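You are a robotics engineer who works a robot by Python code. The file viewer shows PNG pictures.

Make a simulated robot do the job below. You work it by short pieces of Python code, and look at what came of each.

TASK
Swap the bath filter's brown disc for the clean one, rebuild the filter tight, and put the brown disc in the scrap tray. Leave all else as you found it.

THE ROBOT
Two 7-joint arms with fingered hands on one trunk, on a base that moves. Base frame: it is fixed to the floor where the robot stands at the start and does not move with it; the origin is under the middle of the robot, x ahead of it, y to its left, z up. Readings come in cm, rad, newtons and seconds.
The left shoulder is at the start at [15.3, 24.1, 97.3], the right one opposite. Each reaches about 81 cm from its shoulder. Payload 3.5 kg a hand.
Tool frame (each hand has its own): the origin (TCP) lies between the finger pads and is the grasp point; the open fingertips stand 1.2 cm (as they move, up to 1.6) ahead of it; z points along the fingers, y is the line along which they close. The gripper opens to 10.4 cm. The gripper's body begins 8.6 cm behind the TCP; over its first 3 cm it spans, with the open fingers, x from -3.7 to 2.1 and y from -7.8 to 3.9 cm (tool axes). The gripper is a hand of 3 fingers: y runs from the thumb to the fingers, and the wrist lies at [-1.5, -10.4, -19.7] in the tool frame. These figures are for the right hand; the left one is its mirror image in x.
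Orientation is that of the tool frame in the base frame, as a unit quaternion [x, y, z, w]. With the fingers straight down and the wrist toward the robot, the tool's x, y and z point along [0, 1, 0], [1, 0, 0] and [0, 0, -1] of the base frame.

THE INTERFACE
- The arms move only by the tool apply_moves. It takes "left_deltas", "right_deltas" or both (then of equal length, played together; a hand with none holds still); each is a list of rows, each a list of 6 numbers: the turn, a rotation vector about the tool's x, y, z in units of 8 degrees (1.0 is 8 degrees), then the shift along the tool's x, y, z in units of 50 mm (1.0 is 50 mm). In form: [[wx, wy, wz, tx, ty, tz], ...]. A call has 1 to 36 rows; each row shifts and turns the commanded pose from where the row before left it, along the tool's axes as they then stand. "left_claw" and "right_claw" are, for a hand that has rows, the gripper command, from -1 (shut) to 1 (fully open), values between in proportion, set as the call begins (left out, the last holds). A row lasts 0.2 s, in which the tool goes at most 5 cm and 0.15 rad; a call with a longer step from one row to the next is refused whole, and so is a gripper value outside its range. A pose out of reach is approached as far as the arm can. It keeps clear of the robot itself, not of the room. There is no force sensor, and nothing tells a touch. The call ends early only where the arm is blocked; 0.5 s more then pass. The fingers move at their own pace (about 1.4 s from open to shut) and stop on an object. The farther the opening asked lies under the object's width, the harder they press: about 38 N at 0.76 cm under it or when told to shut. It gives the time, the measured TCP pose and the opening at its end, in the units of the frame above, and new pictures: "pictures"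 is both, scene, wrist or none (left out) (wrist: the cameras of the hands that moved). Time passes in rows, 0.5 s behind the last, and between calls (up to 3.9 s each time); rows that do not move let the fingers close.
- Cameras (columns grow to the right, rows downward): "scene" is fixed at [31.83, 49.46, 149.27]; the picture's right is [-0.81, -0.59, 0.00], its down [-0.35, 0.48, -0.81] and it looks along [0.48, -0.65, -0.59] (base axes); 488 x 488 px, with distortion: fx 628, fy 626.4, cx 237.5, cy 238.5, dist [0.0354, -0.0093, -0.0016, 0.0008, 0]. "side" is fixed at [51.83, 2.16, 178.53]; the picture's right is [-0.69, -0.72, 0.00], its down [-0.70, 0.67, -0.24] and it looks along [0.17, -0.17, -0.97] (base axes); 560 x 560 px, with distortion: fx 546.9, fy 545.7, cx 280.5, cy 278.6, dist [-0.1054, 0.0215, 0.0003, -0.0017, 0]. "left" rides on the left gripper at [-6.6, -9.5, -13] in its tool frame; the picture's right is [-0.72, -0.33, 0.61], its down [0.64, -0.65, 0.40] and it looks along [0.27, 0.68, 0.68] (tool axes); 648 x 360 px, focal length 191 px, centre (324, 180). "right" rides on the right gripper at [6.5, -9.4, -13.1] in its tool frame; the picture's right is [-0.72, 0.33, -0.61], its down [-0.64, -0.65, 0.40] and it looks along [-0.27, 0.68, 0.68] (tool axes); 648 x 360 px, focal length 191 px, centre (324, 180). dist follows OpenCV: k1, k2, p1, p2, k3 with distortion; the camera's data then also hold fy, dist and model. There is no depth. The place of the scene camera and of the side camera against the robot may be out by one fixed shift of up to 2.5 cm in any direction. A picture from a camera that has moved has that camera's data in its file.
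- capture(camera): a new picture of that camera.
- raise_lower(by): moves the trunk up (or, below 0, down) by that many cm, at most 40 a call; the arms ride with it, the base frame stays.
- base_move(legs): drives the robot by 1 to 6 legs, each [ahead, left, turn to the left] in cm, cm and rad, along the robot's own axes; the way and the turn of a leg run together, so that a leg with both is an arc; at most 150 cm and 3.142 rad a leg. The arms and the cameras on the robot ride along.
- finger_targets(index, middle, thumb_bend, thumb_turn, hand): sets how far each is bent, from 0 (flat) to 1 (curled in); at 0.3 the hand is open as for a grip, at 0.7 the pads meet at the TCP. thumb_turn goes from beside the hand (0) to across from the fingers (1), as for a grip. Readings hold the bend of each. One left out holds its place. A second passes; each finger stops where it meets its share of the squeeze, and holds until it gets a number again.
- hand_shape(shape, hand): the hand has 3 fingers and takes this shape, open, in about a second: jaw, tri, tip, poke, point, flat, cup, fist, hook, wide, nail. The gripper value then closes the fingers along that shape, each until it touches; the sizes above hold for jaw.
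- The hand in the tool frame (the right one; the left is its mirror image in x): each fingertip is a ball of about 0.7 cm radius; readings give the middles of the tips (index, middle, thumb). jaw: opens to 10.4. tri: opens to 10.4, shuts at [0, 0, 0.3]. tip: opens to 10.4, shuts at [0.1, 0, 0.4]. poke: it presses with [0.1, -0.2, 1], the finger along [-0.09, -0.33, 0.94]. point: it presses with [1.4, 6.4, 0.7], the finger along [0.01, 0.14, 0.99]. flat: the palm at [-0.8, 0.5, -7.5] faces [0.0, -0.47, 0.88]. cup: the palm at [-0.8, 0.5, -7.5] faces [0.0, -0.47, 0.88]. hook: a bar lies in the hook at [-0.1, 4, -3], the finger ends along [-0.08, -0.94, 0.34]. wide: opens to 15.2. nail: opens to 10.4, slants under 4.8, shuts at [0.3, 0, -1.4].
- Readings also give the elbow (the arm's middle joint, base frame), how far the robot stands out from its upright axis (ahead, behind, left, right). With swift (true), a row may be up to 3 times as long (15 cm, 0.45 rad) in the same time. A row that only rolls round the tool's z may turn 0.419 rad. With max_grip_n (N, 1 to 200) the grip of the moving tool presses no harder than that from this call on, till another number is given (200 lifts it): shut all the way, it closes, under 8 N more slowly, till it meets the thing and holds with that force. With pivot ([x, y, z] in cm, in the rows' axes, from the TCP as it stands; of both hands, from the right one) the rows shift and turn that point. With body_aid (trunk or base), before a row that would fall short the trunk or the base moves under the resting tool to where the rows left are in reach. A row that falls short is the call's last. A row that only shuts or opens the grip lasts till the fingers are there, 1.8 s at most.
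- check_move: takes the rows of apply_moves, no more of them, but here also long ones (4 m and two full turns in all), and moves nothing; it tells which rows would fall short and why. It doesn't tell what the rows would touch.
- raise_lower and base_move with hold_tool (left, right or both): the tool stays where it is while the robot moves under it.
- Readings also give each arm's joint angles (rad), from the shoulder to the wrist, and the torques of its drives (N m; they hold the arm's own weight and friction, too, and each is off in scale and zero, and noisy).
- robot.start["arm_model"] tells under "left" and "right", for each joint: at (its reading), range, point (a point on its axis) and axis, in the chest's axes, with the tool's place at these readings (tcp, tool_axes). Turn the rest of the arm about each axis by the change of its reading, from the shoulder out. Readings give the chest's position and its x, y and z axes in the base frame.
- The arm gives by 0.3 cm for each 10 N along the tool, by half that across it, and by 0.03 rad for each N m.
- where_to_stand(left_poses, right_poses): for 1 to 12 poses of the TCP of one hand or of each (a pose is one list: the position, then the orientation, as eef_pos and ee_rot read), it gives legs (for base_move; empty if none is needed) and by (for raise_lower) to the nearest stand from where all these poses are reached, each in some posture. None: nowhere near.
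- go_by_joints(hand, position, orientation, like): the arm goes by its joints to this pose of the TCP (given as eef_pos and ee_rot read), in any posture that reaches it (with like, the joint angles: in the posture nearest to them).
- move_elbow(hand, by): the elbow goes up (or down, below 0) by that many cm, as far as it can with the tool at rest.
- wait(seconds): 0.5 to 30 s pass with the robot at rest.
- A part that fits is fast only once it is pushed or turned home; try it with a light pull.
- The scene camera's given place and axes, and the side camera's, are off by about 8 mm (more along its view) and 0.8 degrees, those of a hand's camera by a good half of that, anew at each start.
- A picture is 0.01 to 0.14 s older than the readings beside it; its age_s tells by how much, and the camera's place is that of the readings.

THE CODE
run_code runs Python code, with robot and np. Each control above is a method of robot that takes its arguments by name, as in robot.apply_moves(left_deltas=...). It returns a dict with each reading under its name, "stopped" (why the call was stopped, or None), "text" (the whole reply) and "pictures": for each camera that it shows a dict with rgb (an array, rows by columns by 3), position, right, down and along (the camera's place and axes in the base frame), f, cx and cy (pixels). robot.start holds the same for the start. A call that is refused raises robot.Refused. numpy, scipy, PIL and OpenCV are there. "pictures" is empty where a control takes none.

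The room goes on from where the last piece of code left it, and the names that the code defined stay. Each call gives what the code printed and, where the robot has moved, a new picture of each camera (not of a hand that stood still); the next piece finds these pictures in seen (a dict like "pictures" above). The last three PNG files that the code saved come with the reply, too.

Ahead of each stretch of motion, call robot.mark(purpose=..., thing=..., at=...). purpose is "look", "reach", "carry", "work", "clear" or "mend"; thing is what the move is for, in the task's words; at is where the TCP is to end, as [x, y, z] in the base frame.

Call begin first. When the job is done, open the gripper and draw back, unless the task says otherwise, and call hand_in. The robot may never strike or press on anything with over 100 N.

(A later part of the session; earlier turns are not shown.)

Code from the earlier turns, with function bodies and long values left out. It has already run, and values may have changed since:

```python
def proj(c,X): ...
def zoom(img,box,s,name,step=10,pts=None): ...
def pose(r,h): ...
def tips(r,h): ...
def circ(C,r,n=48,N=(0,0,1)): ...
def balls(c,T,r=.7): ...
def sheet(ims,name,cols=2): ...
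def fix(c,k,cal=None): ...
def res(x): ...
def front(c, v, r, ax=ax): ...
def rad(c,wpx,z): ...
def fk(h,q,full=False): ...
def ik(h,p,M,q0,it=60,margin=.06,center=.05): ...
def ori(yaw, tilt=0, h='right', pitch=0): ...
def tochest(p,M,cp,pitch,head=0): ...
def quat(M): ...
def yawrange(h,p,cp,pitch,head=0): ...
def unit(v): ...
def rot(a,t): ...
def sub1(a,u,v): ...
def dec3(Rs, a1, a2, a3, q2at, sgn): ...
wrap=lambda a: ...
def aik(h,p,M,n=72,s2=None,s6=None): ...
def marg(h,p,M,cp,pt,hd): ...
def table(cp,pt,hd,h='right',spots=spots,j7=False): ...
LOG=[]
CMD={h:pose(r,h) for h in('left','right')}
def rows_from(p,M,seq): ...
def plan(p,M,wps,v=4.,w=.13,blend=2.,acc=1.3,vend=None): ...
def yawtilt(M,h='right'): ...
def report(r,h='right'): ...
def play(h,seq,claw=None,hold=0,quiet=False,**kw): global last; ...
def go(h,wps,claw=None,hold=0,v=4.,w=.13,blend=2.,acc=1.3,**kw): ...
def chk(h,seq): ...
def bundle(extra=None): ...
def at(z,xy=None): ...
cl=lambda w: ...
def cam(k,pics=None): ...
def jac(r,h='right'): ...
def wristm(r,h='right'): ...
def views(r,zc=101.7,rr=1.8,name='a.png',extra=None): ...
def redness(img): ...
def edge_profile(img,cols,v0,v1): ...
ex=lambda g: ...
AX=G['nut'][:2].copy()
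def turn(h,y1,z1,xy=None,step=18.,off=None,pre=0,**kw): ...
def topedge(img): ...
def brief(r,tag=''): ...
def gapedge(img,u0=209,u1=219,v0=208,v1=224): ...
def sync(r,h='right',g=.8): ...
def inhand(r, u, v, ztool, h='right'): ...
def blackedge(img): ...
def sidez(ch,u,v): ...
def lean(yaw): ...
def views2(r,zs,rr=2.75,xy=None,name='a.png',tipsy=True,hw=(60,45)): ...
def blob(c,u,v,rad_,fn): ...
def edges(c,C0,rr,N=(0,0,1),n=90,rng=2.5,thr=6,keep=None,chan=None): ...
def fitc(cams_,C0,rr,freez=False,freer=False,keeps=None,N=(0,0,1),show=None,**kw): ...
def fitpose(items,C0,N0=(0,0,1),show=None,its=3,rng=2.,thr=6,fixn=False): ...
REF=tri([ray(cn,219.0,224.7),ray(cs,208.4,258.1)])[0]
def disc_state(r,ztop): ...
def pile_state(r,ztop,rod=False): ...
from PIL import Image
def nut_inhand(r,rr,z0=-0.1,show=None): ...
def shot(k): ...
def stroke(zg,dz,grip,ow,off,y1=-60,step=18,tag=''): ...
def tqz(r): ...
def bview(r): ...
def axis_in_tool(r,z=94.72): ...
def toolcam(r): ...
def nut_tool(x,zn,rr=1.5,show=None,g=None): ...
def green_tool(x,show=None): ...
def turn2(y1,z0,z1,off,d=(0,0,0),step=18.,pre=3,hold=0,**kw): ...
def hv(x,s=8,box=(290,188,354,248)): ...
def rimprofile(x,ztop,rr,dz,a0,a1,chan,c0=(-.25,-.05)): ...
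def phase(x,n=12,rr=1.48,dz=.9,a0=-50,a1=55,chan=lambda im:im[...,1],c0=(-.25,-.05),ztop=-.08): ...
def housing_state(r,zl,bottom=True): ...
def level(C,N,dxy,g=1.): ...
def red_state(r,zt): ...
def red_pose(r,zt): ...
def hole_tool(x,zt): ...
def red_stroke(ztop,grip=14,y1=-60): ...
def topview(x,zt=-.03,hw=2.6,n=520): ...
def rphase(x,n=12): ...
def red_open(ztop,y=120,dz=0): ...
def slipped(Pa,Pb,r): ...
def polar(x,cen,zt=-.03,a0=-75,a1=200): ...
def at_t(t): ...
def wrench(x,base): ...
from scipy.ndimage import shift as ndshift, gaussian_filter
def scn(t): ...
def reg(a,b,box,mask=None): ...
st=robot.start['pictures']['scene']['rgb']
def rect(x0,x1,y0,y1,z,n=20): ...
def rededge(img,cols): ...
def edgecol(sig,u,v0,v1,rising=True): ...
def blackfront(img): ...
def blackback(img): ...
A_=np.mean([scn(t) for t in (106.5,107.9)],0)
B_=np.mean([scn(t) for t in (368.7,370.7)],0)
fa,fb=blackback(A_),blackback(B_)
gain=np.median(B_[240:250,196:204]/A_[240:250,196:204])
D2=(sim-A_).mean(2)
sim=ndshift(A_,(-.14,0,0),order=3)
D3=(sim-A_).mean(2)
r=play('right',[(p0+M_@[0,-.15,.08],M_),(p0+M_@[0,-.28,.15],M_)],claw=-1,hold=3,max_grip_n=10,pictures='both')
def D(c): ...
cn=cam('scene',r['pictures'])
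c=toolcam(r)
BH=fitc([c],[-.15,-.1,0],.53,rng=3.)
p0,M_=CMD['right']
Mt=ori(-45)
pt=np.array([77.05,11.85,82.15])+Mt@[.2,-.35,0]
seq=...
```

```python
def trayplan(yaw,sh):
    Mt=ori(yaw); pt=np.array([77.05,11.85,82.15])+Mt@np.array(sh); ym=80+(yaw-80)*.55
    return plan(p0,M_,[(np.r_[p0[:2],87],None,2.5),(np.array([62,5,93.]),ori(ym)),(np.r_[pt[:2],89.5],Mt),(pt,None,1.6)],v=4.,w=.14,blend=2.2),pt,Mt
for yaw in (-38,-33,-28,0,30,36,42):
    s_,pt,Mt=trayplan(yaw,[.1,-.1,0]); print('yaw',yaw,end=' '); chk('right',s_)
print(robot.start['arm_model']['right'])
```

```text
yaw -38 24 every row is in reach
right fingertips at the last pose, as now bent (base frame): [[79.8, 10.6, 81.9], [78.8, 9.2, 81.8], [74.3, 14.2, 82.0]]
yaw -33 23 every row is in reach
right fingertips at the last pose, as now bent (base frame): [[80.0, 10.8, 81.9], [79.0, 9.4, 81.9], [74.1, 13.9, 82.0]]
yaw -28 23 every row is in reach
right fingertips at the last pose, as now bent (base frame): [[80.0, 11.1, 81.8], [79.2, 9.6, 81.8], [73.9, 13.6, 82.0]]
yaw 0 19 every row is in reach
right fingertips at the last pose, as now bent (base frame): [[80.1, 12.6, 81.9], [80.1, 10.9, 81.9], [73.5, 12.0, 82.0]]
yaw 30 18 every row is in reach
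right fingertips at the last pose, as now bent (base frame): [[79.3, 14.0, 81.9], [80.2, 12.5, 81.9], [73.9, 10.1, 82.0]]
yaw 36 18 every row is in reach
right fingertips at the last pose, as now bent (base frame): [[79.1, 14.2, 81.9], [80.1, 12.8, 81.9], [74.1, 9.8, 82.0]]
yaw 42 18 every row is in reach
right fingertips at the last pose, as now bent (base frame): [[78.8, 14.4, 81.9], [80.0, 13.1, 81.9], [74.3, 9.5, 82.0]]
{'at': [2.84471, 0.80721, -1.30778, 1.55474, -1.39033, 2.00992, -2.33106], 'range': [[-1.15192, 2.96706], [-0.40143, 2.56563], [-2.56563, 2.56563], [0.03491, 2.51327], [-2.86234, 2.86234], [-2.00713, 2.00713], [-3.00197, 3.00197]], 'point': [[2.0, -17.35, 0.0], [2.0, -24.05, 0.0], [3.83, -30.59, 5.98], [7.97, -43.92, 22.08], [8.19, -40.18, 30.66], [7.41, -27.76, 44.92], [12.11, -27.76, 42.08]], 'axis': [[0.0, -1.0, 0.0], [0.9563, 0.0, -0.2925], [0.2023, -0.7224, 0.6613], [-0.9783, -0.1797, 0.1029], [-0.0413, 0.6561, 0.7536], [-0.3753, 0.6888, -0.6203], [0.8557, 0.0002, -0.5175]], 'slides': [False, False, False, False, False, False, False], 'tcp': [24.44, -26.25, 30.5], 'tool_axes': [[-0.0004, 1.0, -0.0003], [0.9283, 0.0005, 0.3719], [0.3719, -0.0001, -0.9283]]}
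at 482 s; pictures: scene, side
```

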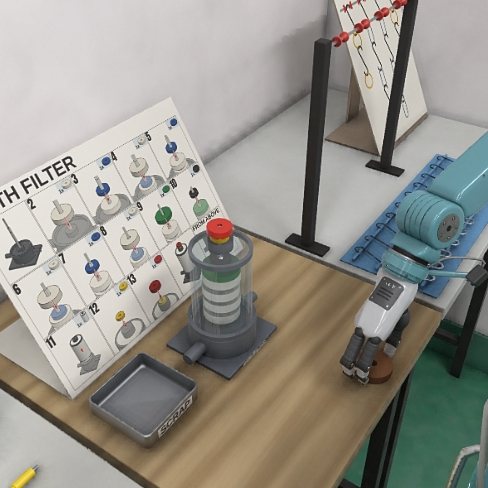

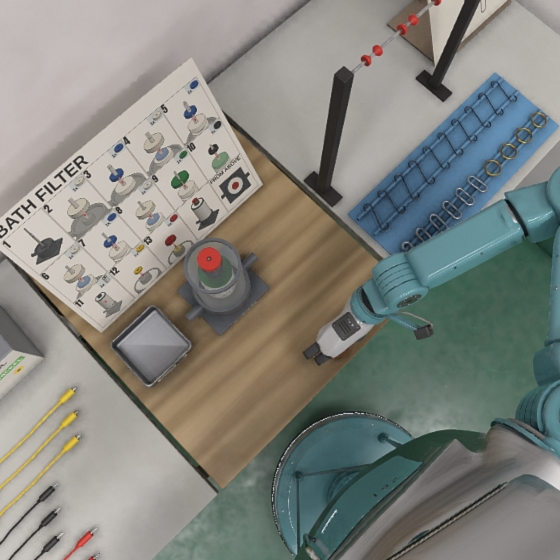

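```python
Mt=ori(-33); pt=np.array([76.88,12.05,82.35])
robot.mark(purpose='carry',thing='brown disc into the scrap tray',at=[76.88,12.05,81.9])
seq=plan(p0,M_,[(np.r_[p0[:2],87],None,2.5),(np.array([62,5,92.]),ori(18)),(np.r_[pt[:2],89.5],Mt),(pt,None,1.6)],v=4.,w=.14,blend=2.2)
r=play('right',seq,pictures='both')
r['pictures'].update(robot.capture(camera='side')['pictures'])
cn=cam('scene',r['pictures']); cs=cam('side',r['pictures']); ch=cam('right',r['pictures'])
sheet([zoom(cn['rgb'],(82,335,205,455),5,None),zoom(cs['rgb'],(105,298,198,393),6,None),zoom(ch['rgb'],(255,150,385,300),4.6,None)],'a.png',3)
```

```text
t 487.3 stop None pos [76.84 12.09 82.56] ytp (np.float64(-32.61), np.float64(0.37), np.float64(-0.19)) err [-0.04  0.04  0.21] [ 0.41 -0.04  0.39] w 4.68
  tips [[0.6, 3.02, 0.36], [-1.13, 3.08, 0.38], [0.05, -3.33, 0.34]] bend [0.52, 0.52, 0.51, 1.0]
  q [1.405, -0.312, -1.635, 0.852, 0.684, -1.546, 1.834] tq [12.68, -2.51, 3.43, 1.89, -0.69, -0.07, 0.14] el [54.76, -8.02, 107.62] chest [26.46, 3.98, 117.09]
at 487 s; pictures: scene, right, side, a.png
```

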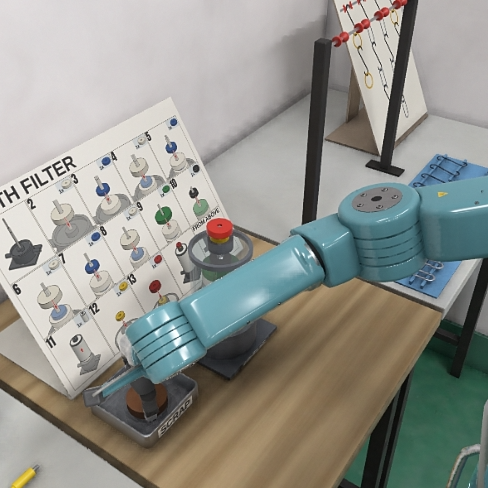

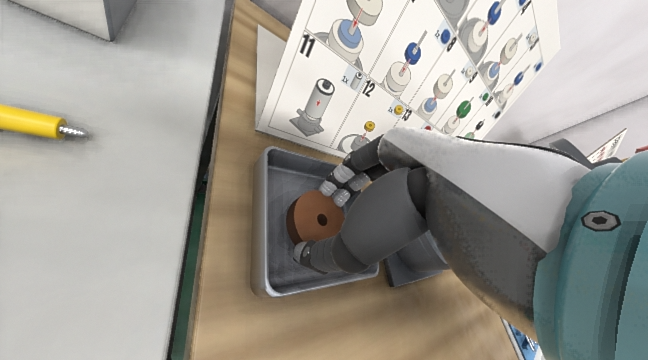

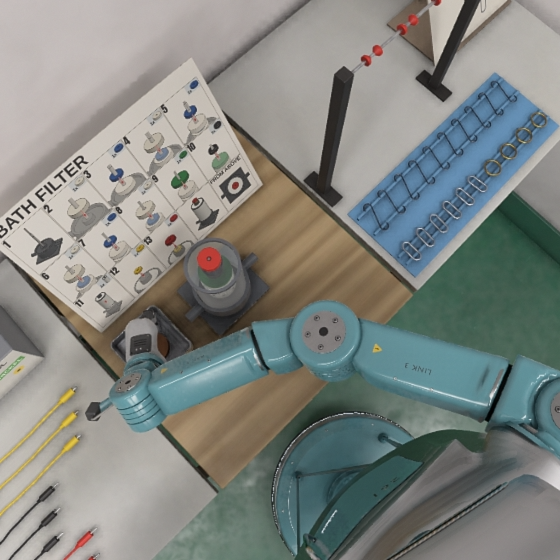

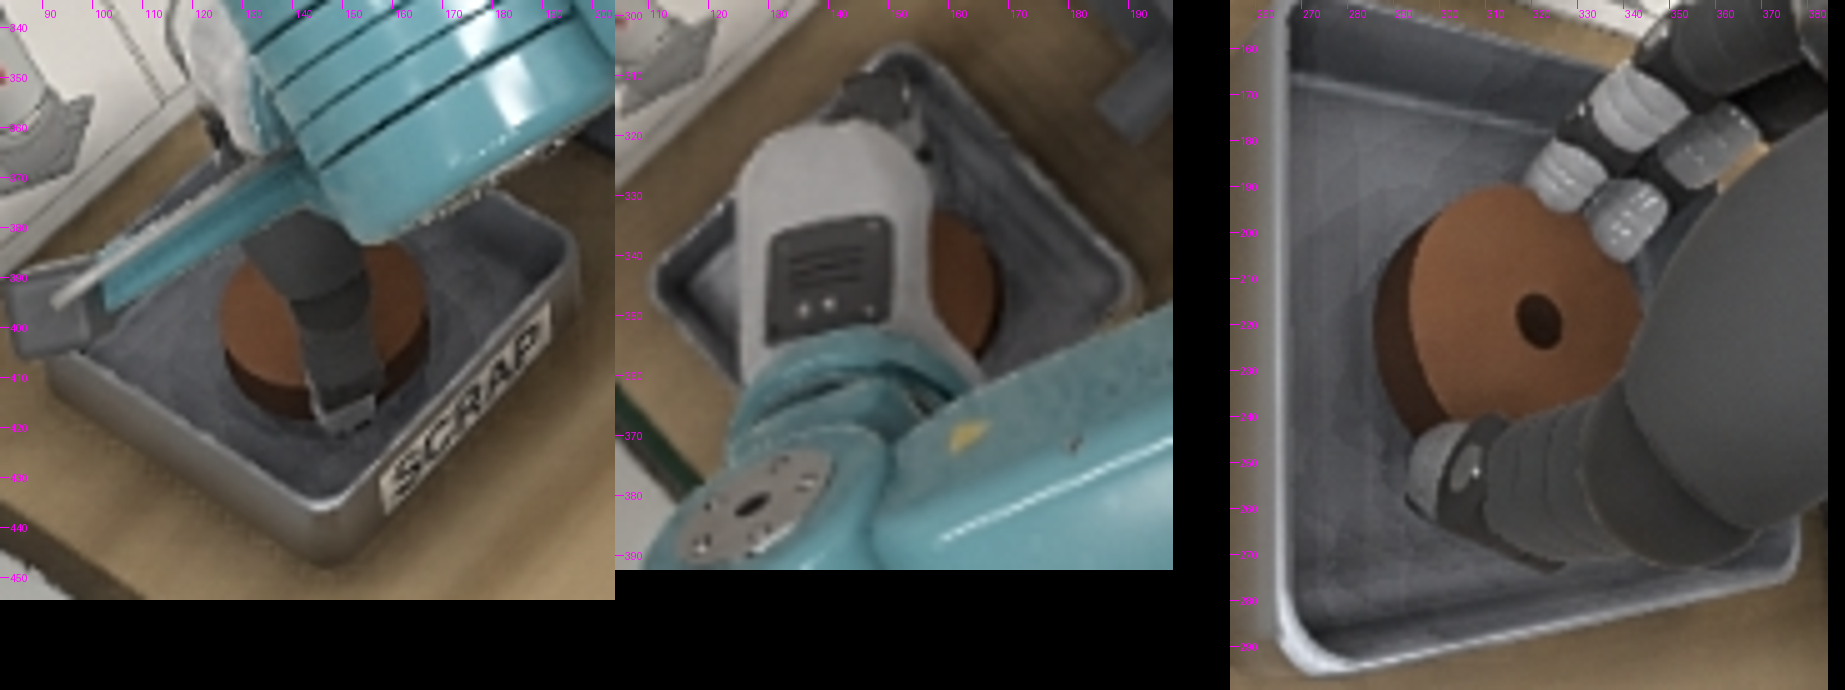

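```python
p0,M_=CMD['right']; brief(r,'before'); c=toolcam(r); print(fitc([c],[-.15,-.1,0],.53,rng=3.))
r=play('right',[(p0+[0,0,-z],M_) for z in (.2,.42,.58)],pictures='both',quiet=True)
brief(r,'after'); print(r['right_joint torques']); c=toolcam(r); print(fitc([c],[-.15,-.1,0],.53,rng=3.))
r['pictures'].update(robot.capture(camera='side')['pictures'])
cn=cam('scene',r['pictures']); cs=cam('side',r['pictures']); ch=cam('right',r['pictures'])
sheet([zoom(cn['rgb'],(82,335,205,455),5,None),zoom(cs['rgb'],(105,298,198,393),6,None),zoom(ch['rgb'],(255,150,385,300),4.6,None)],'a.png',3)
```

```text
before t 487.3 z 82.56 err [-0.04  0.04  0.21] yaw -32.61 w 4.68 m [-0.69  0.17  0.04] tq1 12.68 [[0.6, 3.02, 0.36], [-1.13, 3.08, 0.38], [0.05, -3.33, 0.34]]
(array([-0.117, -0.077,  0.   ]), 0.53, 90, 90)
after t 488.2 z 81.98 err [-0.06  0.07  0.21] yaw -32.61 w 4.68 m [-0.42  0.05  0.11] tq1 12.42 [[0.6, 3.02, 0.36], [-1.13, 3.08, 0.38], [0.05, -3.33, 0.34]]
[12.42, -3.3, 3.24, 1.83, -0.39, -0.14, 0.12]
(array([-0.138, -0.062,  0.   ]), 0.53, 90, 90)
at 488 s; pictures: scene, right, side, a.png
```

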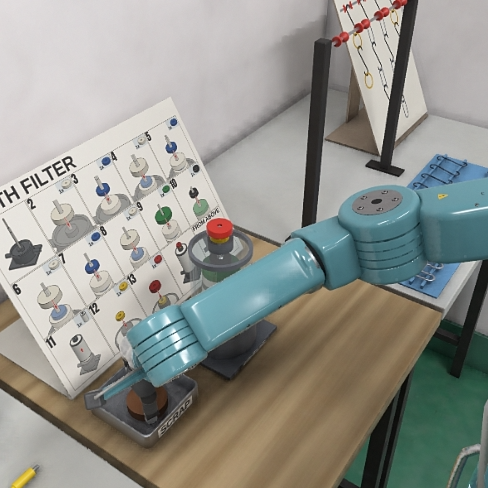

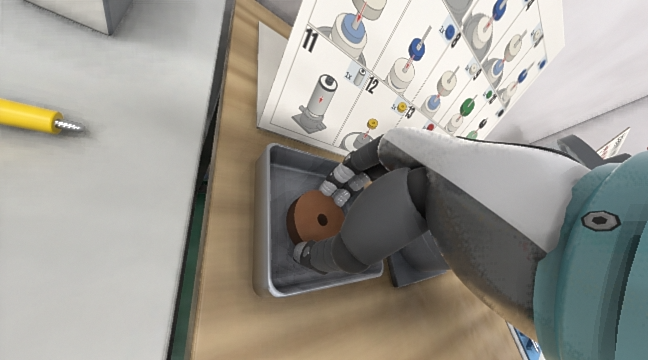

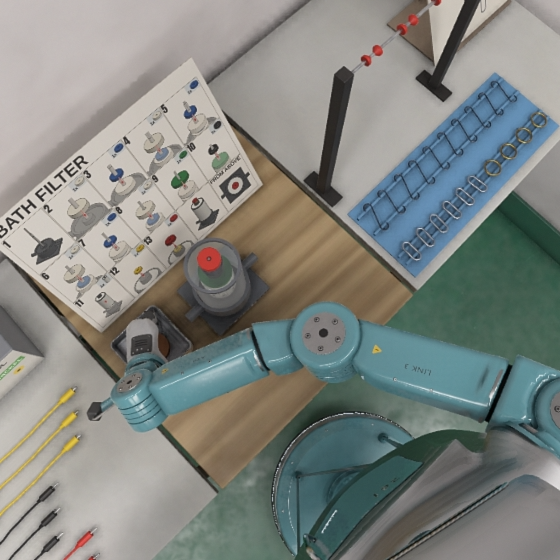

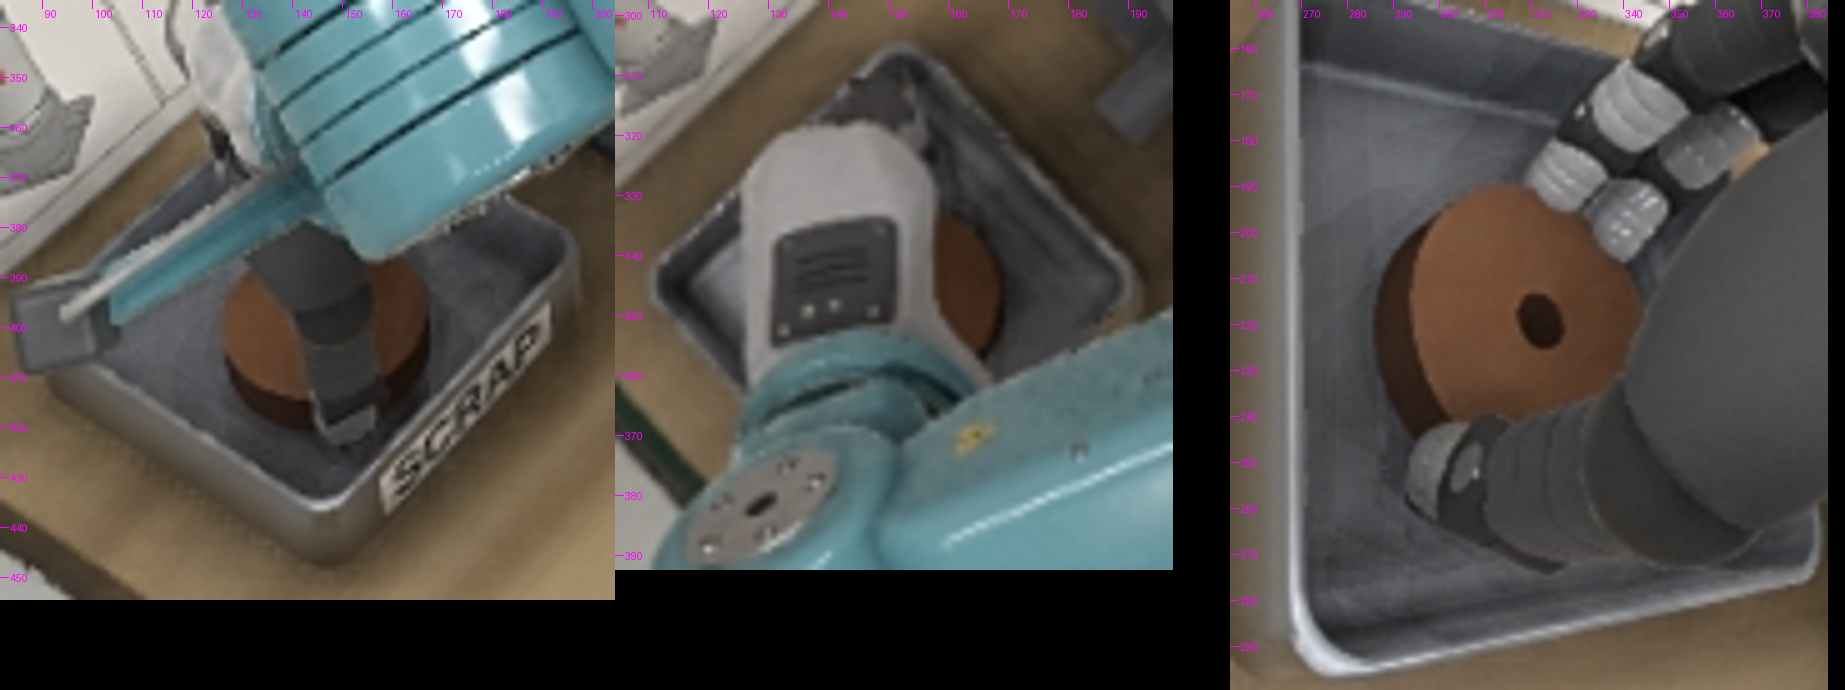

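```python
p0,M_=CMD['right']; pe=np.array([57.,6.,101.])
robot.mark(purpose='clear',thing='brown disc in the scrap tray',at=[float(x) for x in pe])
seq=[(p0,M_)]*3+plan(p0,M_,[(p0+[0,0,6.5],None,2.2)],v=2.2,acc=1.0)
r=play('right',seq,claw=cl(6.1),pictures='both'); R1=r
p0,M_=CMD['right']
seq=plan(p0,M_,[(p0+[-2,0,6],None),(pe,ori(5))],v=4.,w=.13,blend=2.5); chk('right',seq)
r=play('right',seq,claw=1,pictures='both')
for k in ('side','left'): r['pictures'].update(robot.capture(camera=k)['pictures'])
S=robot.start['pictures']
sheet([Image.fromarray(S['scene']['rgb']).resize((976,976),Image.LANCZOS),Image.fromarray(r['pictures']['scene']['rgb']).resize((976,976),Image.LANCZOS)],'a.png',2)
sheet([Image.fromarray(S['side']['rgb']).resize((980,980),Image.LANCZOS),Image.fromarray(r['pictures']['side']['rgb']).resize((980,980),Image.LANCZOS)],'b.png',2)
print(r['left_width'],r['right_width'],r['left_eef_pos'])
```

```text
t 491.3 stop None pos [76.98 12.   88.27] ytp (np.float64(-33.18), np.float64(0.31), np.float64(-0.09)) err [ 0.1  -0.05  0.  ] [ 0.31 -0.09 -0.18] w 6.16
  tips [[0.62, 3.67, 0.42], [-1.07, 3.81, 0.4], [0.03, -3.84, 0.27]] bend [0.47, 0.46, 0.47, 1.0]
  q [1.496, -0.278, -1.546, 0.969, 0.712, -1.676, 1.815] tq [13.02, -1.71, 3.89, 1.72, -0.62, -0.11, 0.12] el [55.86, -9.05, 110.01] chest [26.46, 3.97, 117.09]
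10 every row is in reach
right fingertips at the last pose, as now bent (base frame): [[60.6, 6.9, 100.7], [60.9, 5.2, 100.7], [53.1, 5.6, 100.8]]
t 493.9 stop None pos [ 57.1    5.8  101.13] ytp (np.float64(4.78), np.float64(0.31), np.float64(0.34)) err [ 0.1  -0.2   0.13] [ 0.34 -0.31 -0.22] w 9.8
  tips [[0.57, 5.43, 0.42], [-1.06, 5.9, 0.41], [-0.05, -6.03, 0.13]] bend [0.33, 0.3, 0.34, 0.97]
  q [1.974, 0.161, -1.581, 2.258, 1.183, -1.719, 1.997] tq [9.72, 0.09, 5.21, -0.65, -0.49, -0.22, 0.04] el [57.82, -21.87, 123.55] chest [26.57, 3.91, 116.8]
10.39 9.8 [59.79, 48.13, 99.96]
at 494 s; pictures: scene, right, side, a.png, b.png
```

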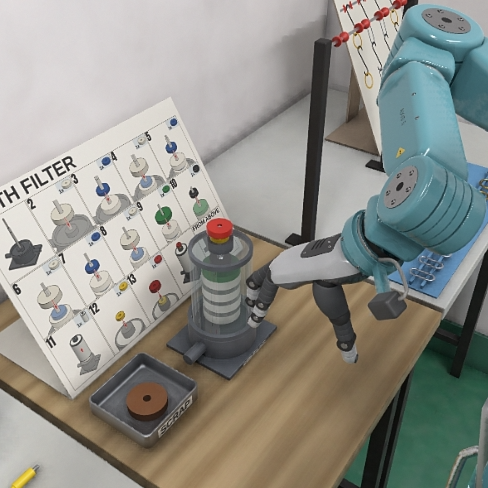

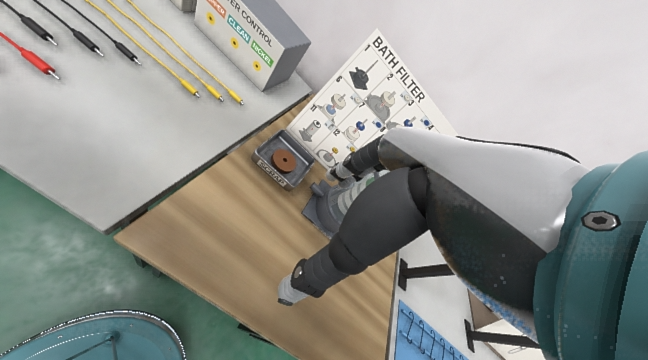

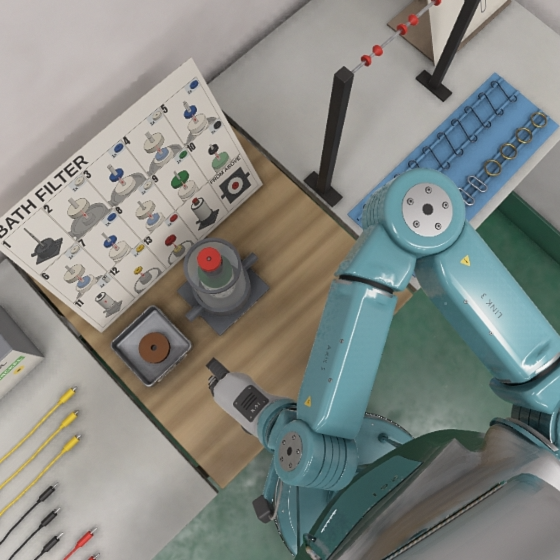

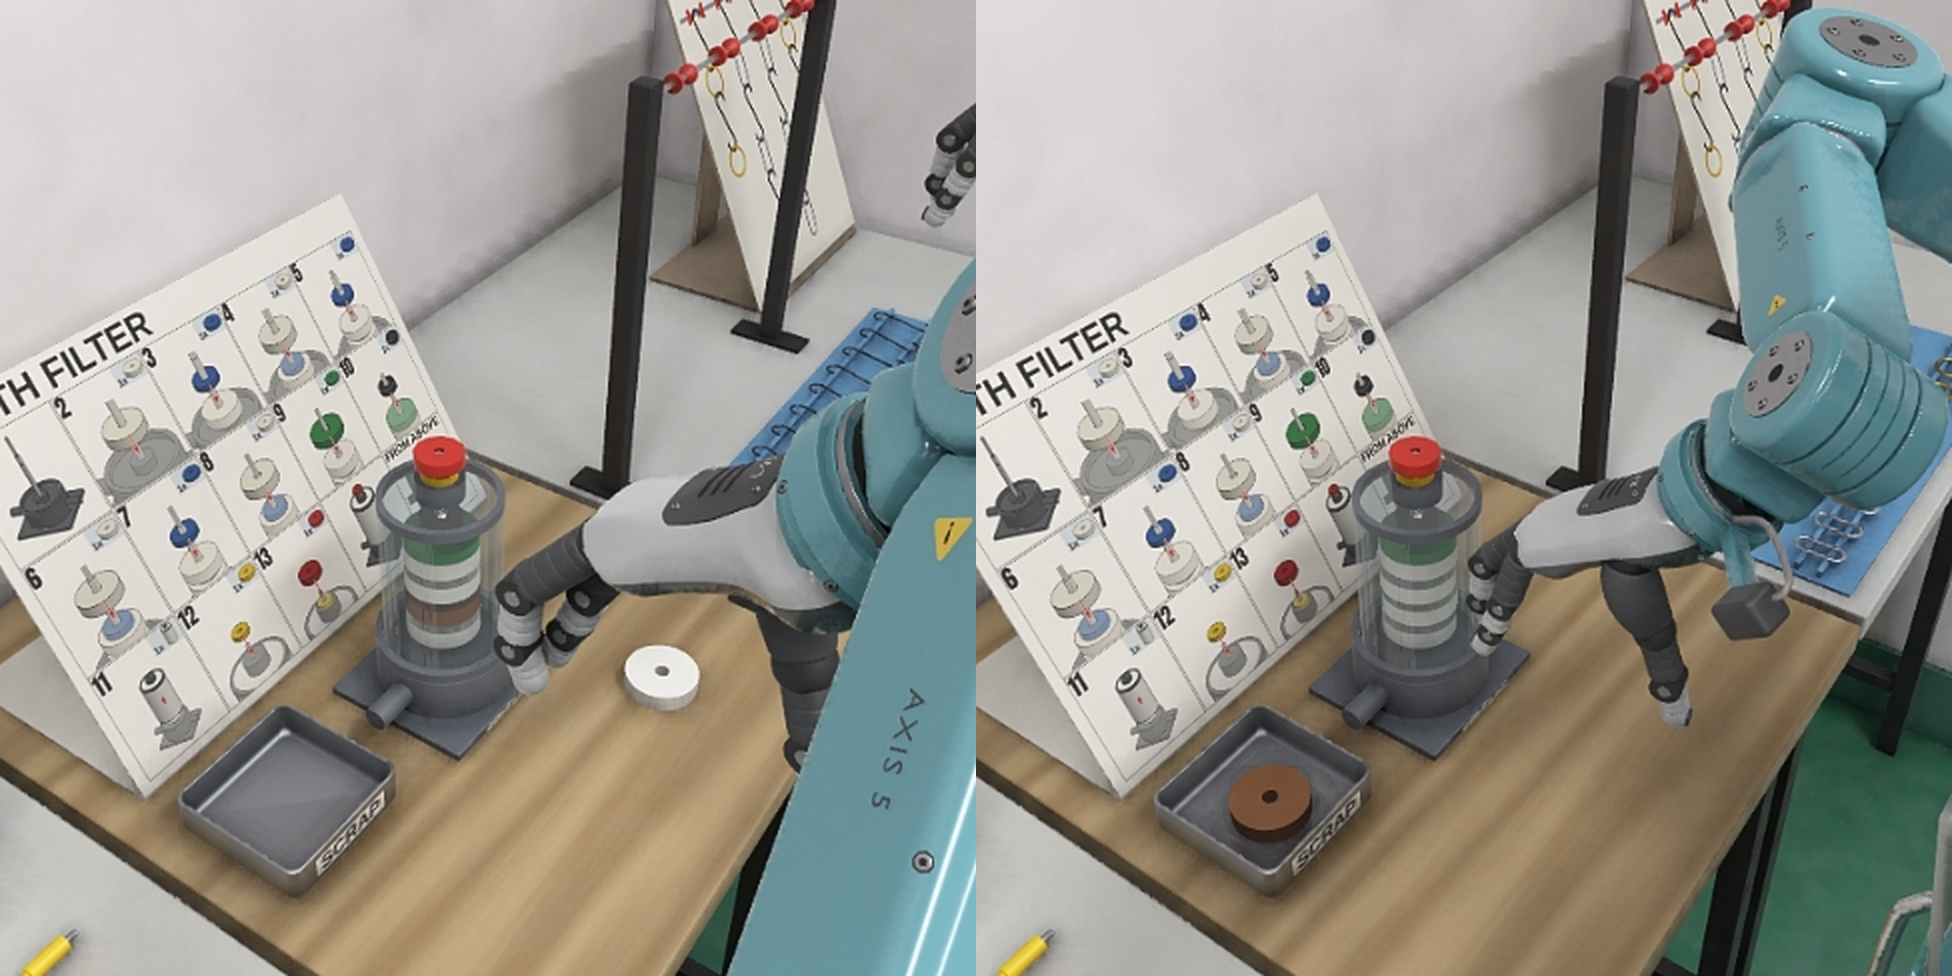

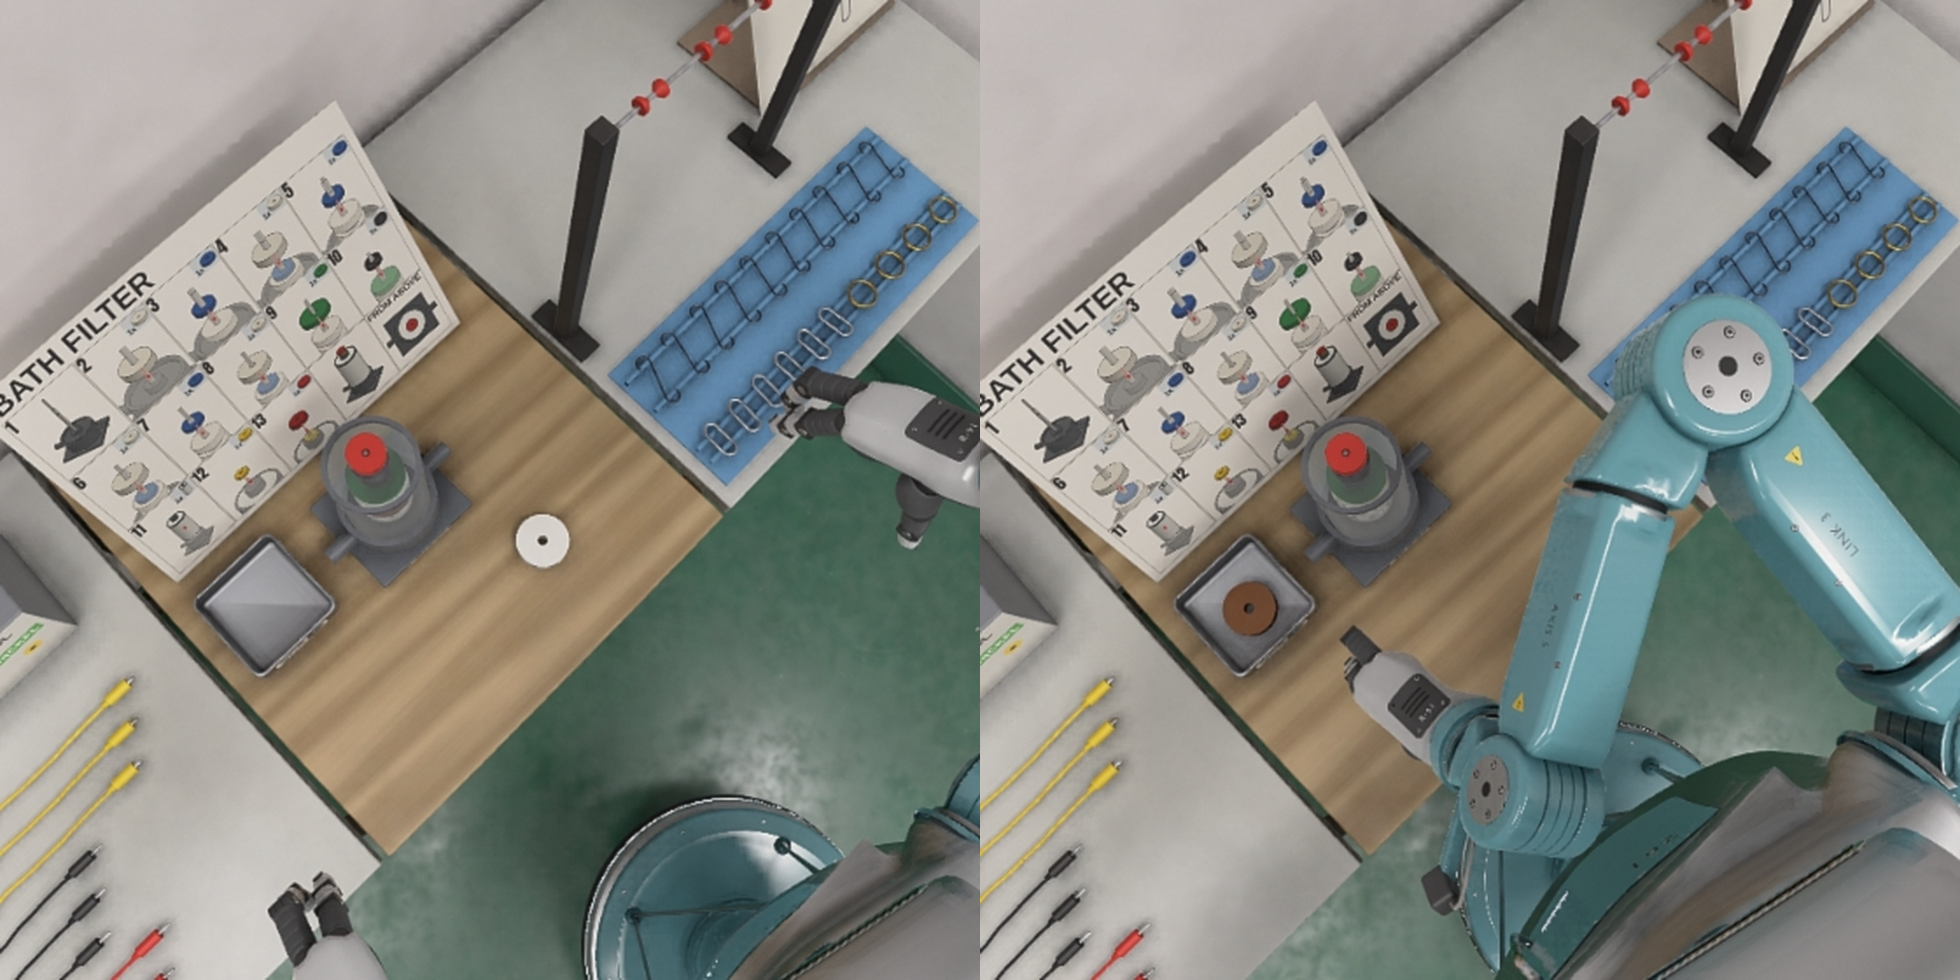

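```python
fin_=r['pictures']['scene']['rgb']
print('red nut top edge, start / end',rededge(st,range(213,226)).mean().round(2),rededge(fin_,range(213,226)).mean().round(2))
for k,bx in {'tray left corner':(86,388,104,412),'tray front corner':(135,430,156,450),'housing ring':(196,262,226,275),'board':(120,190,165,240)}.items(): print(k,reg(st.astype(float),fin_.astype(float),bx))
cn,cs=cam('scene',r['pictures']),cam('side',r['pictures'])
print('brown disc hole',fitc([cn,cs],[76.8,11.95,81.95],.53,freez=True,rng=2.5))
sheet([zoom(st,(80,205,285,455),4,None),zoom(fin_,(80,205,285,455),4,None)],'a.png',2)
```

```text
red nut top edge, start / end 218.09 218.08
tray left corner (array([0.088, 0.037]), 6.1)
tray front corner (array([ 0.143, -0.268]), 9.4)
housing ring (array([-0.189,  0.431]), 4.4)
board (array([-0., -0.]), 1.6)
brown disc hole (array([76.624, 11.891, 82.039]), 0.53, 180, 180)
at 494 s; pictures: a.png
```

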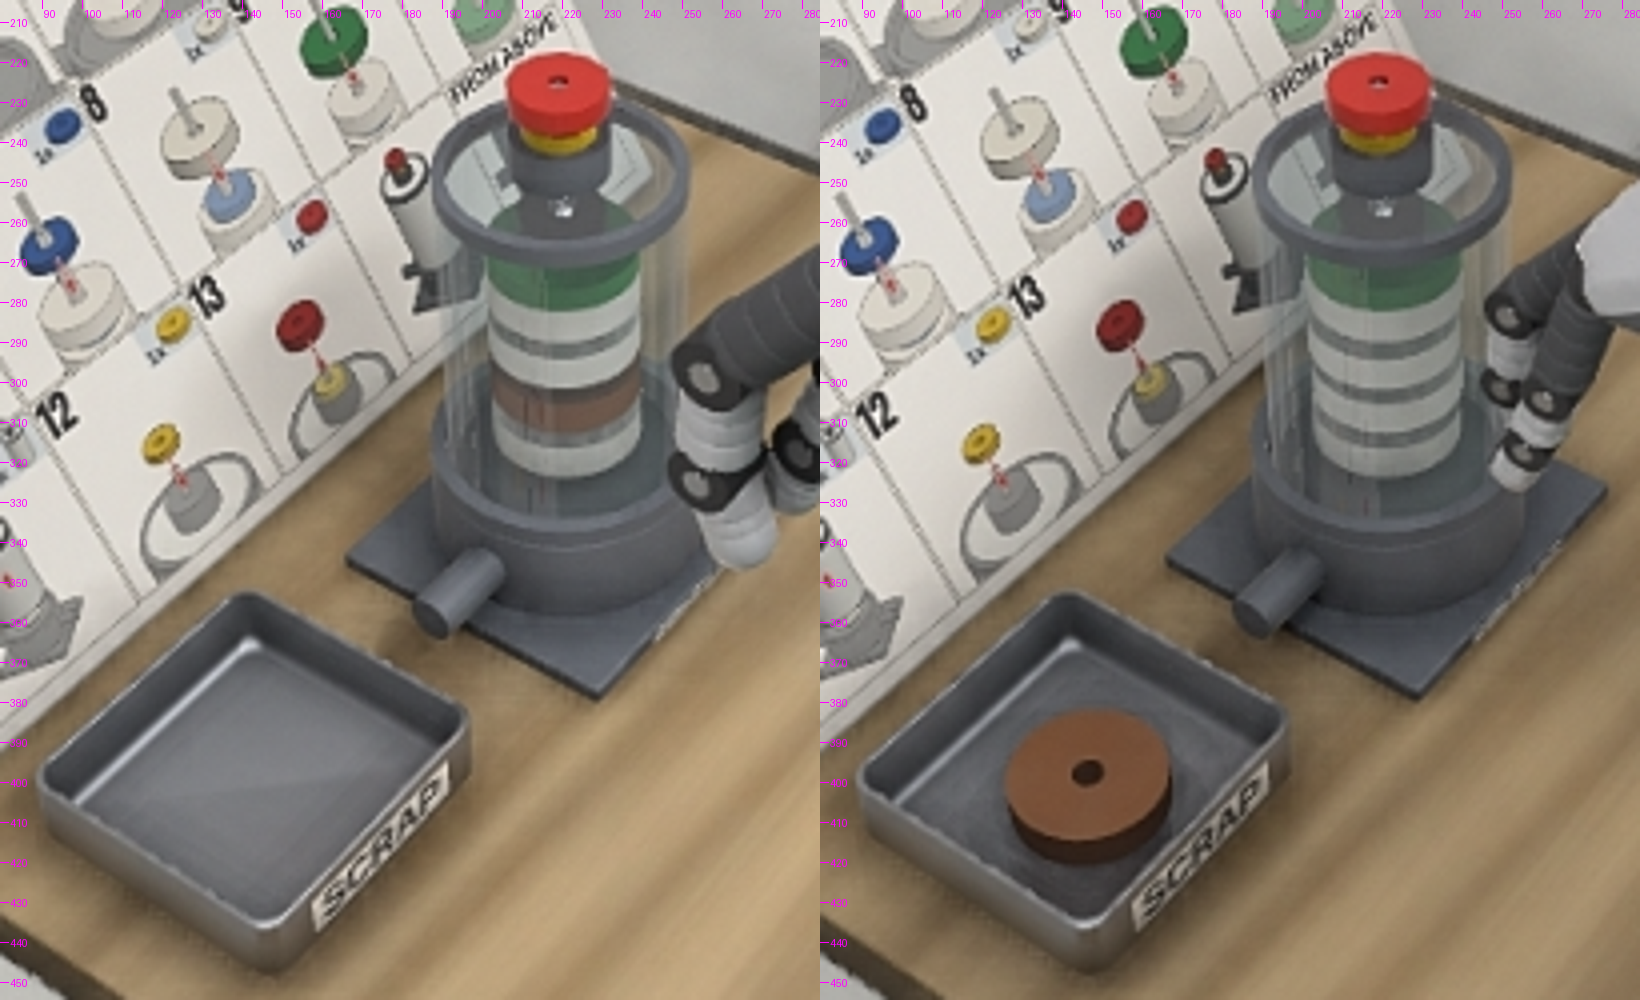

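Request:
hand_in()

```text
Handed in.
```

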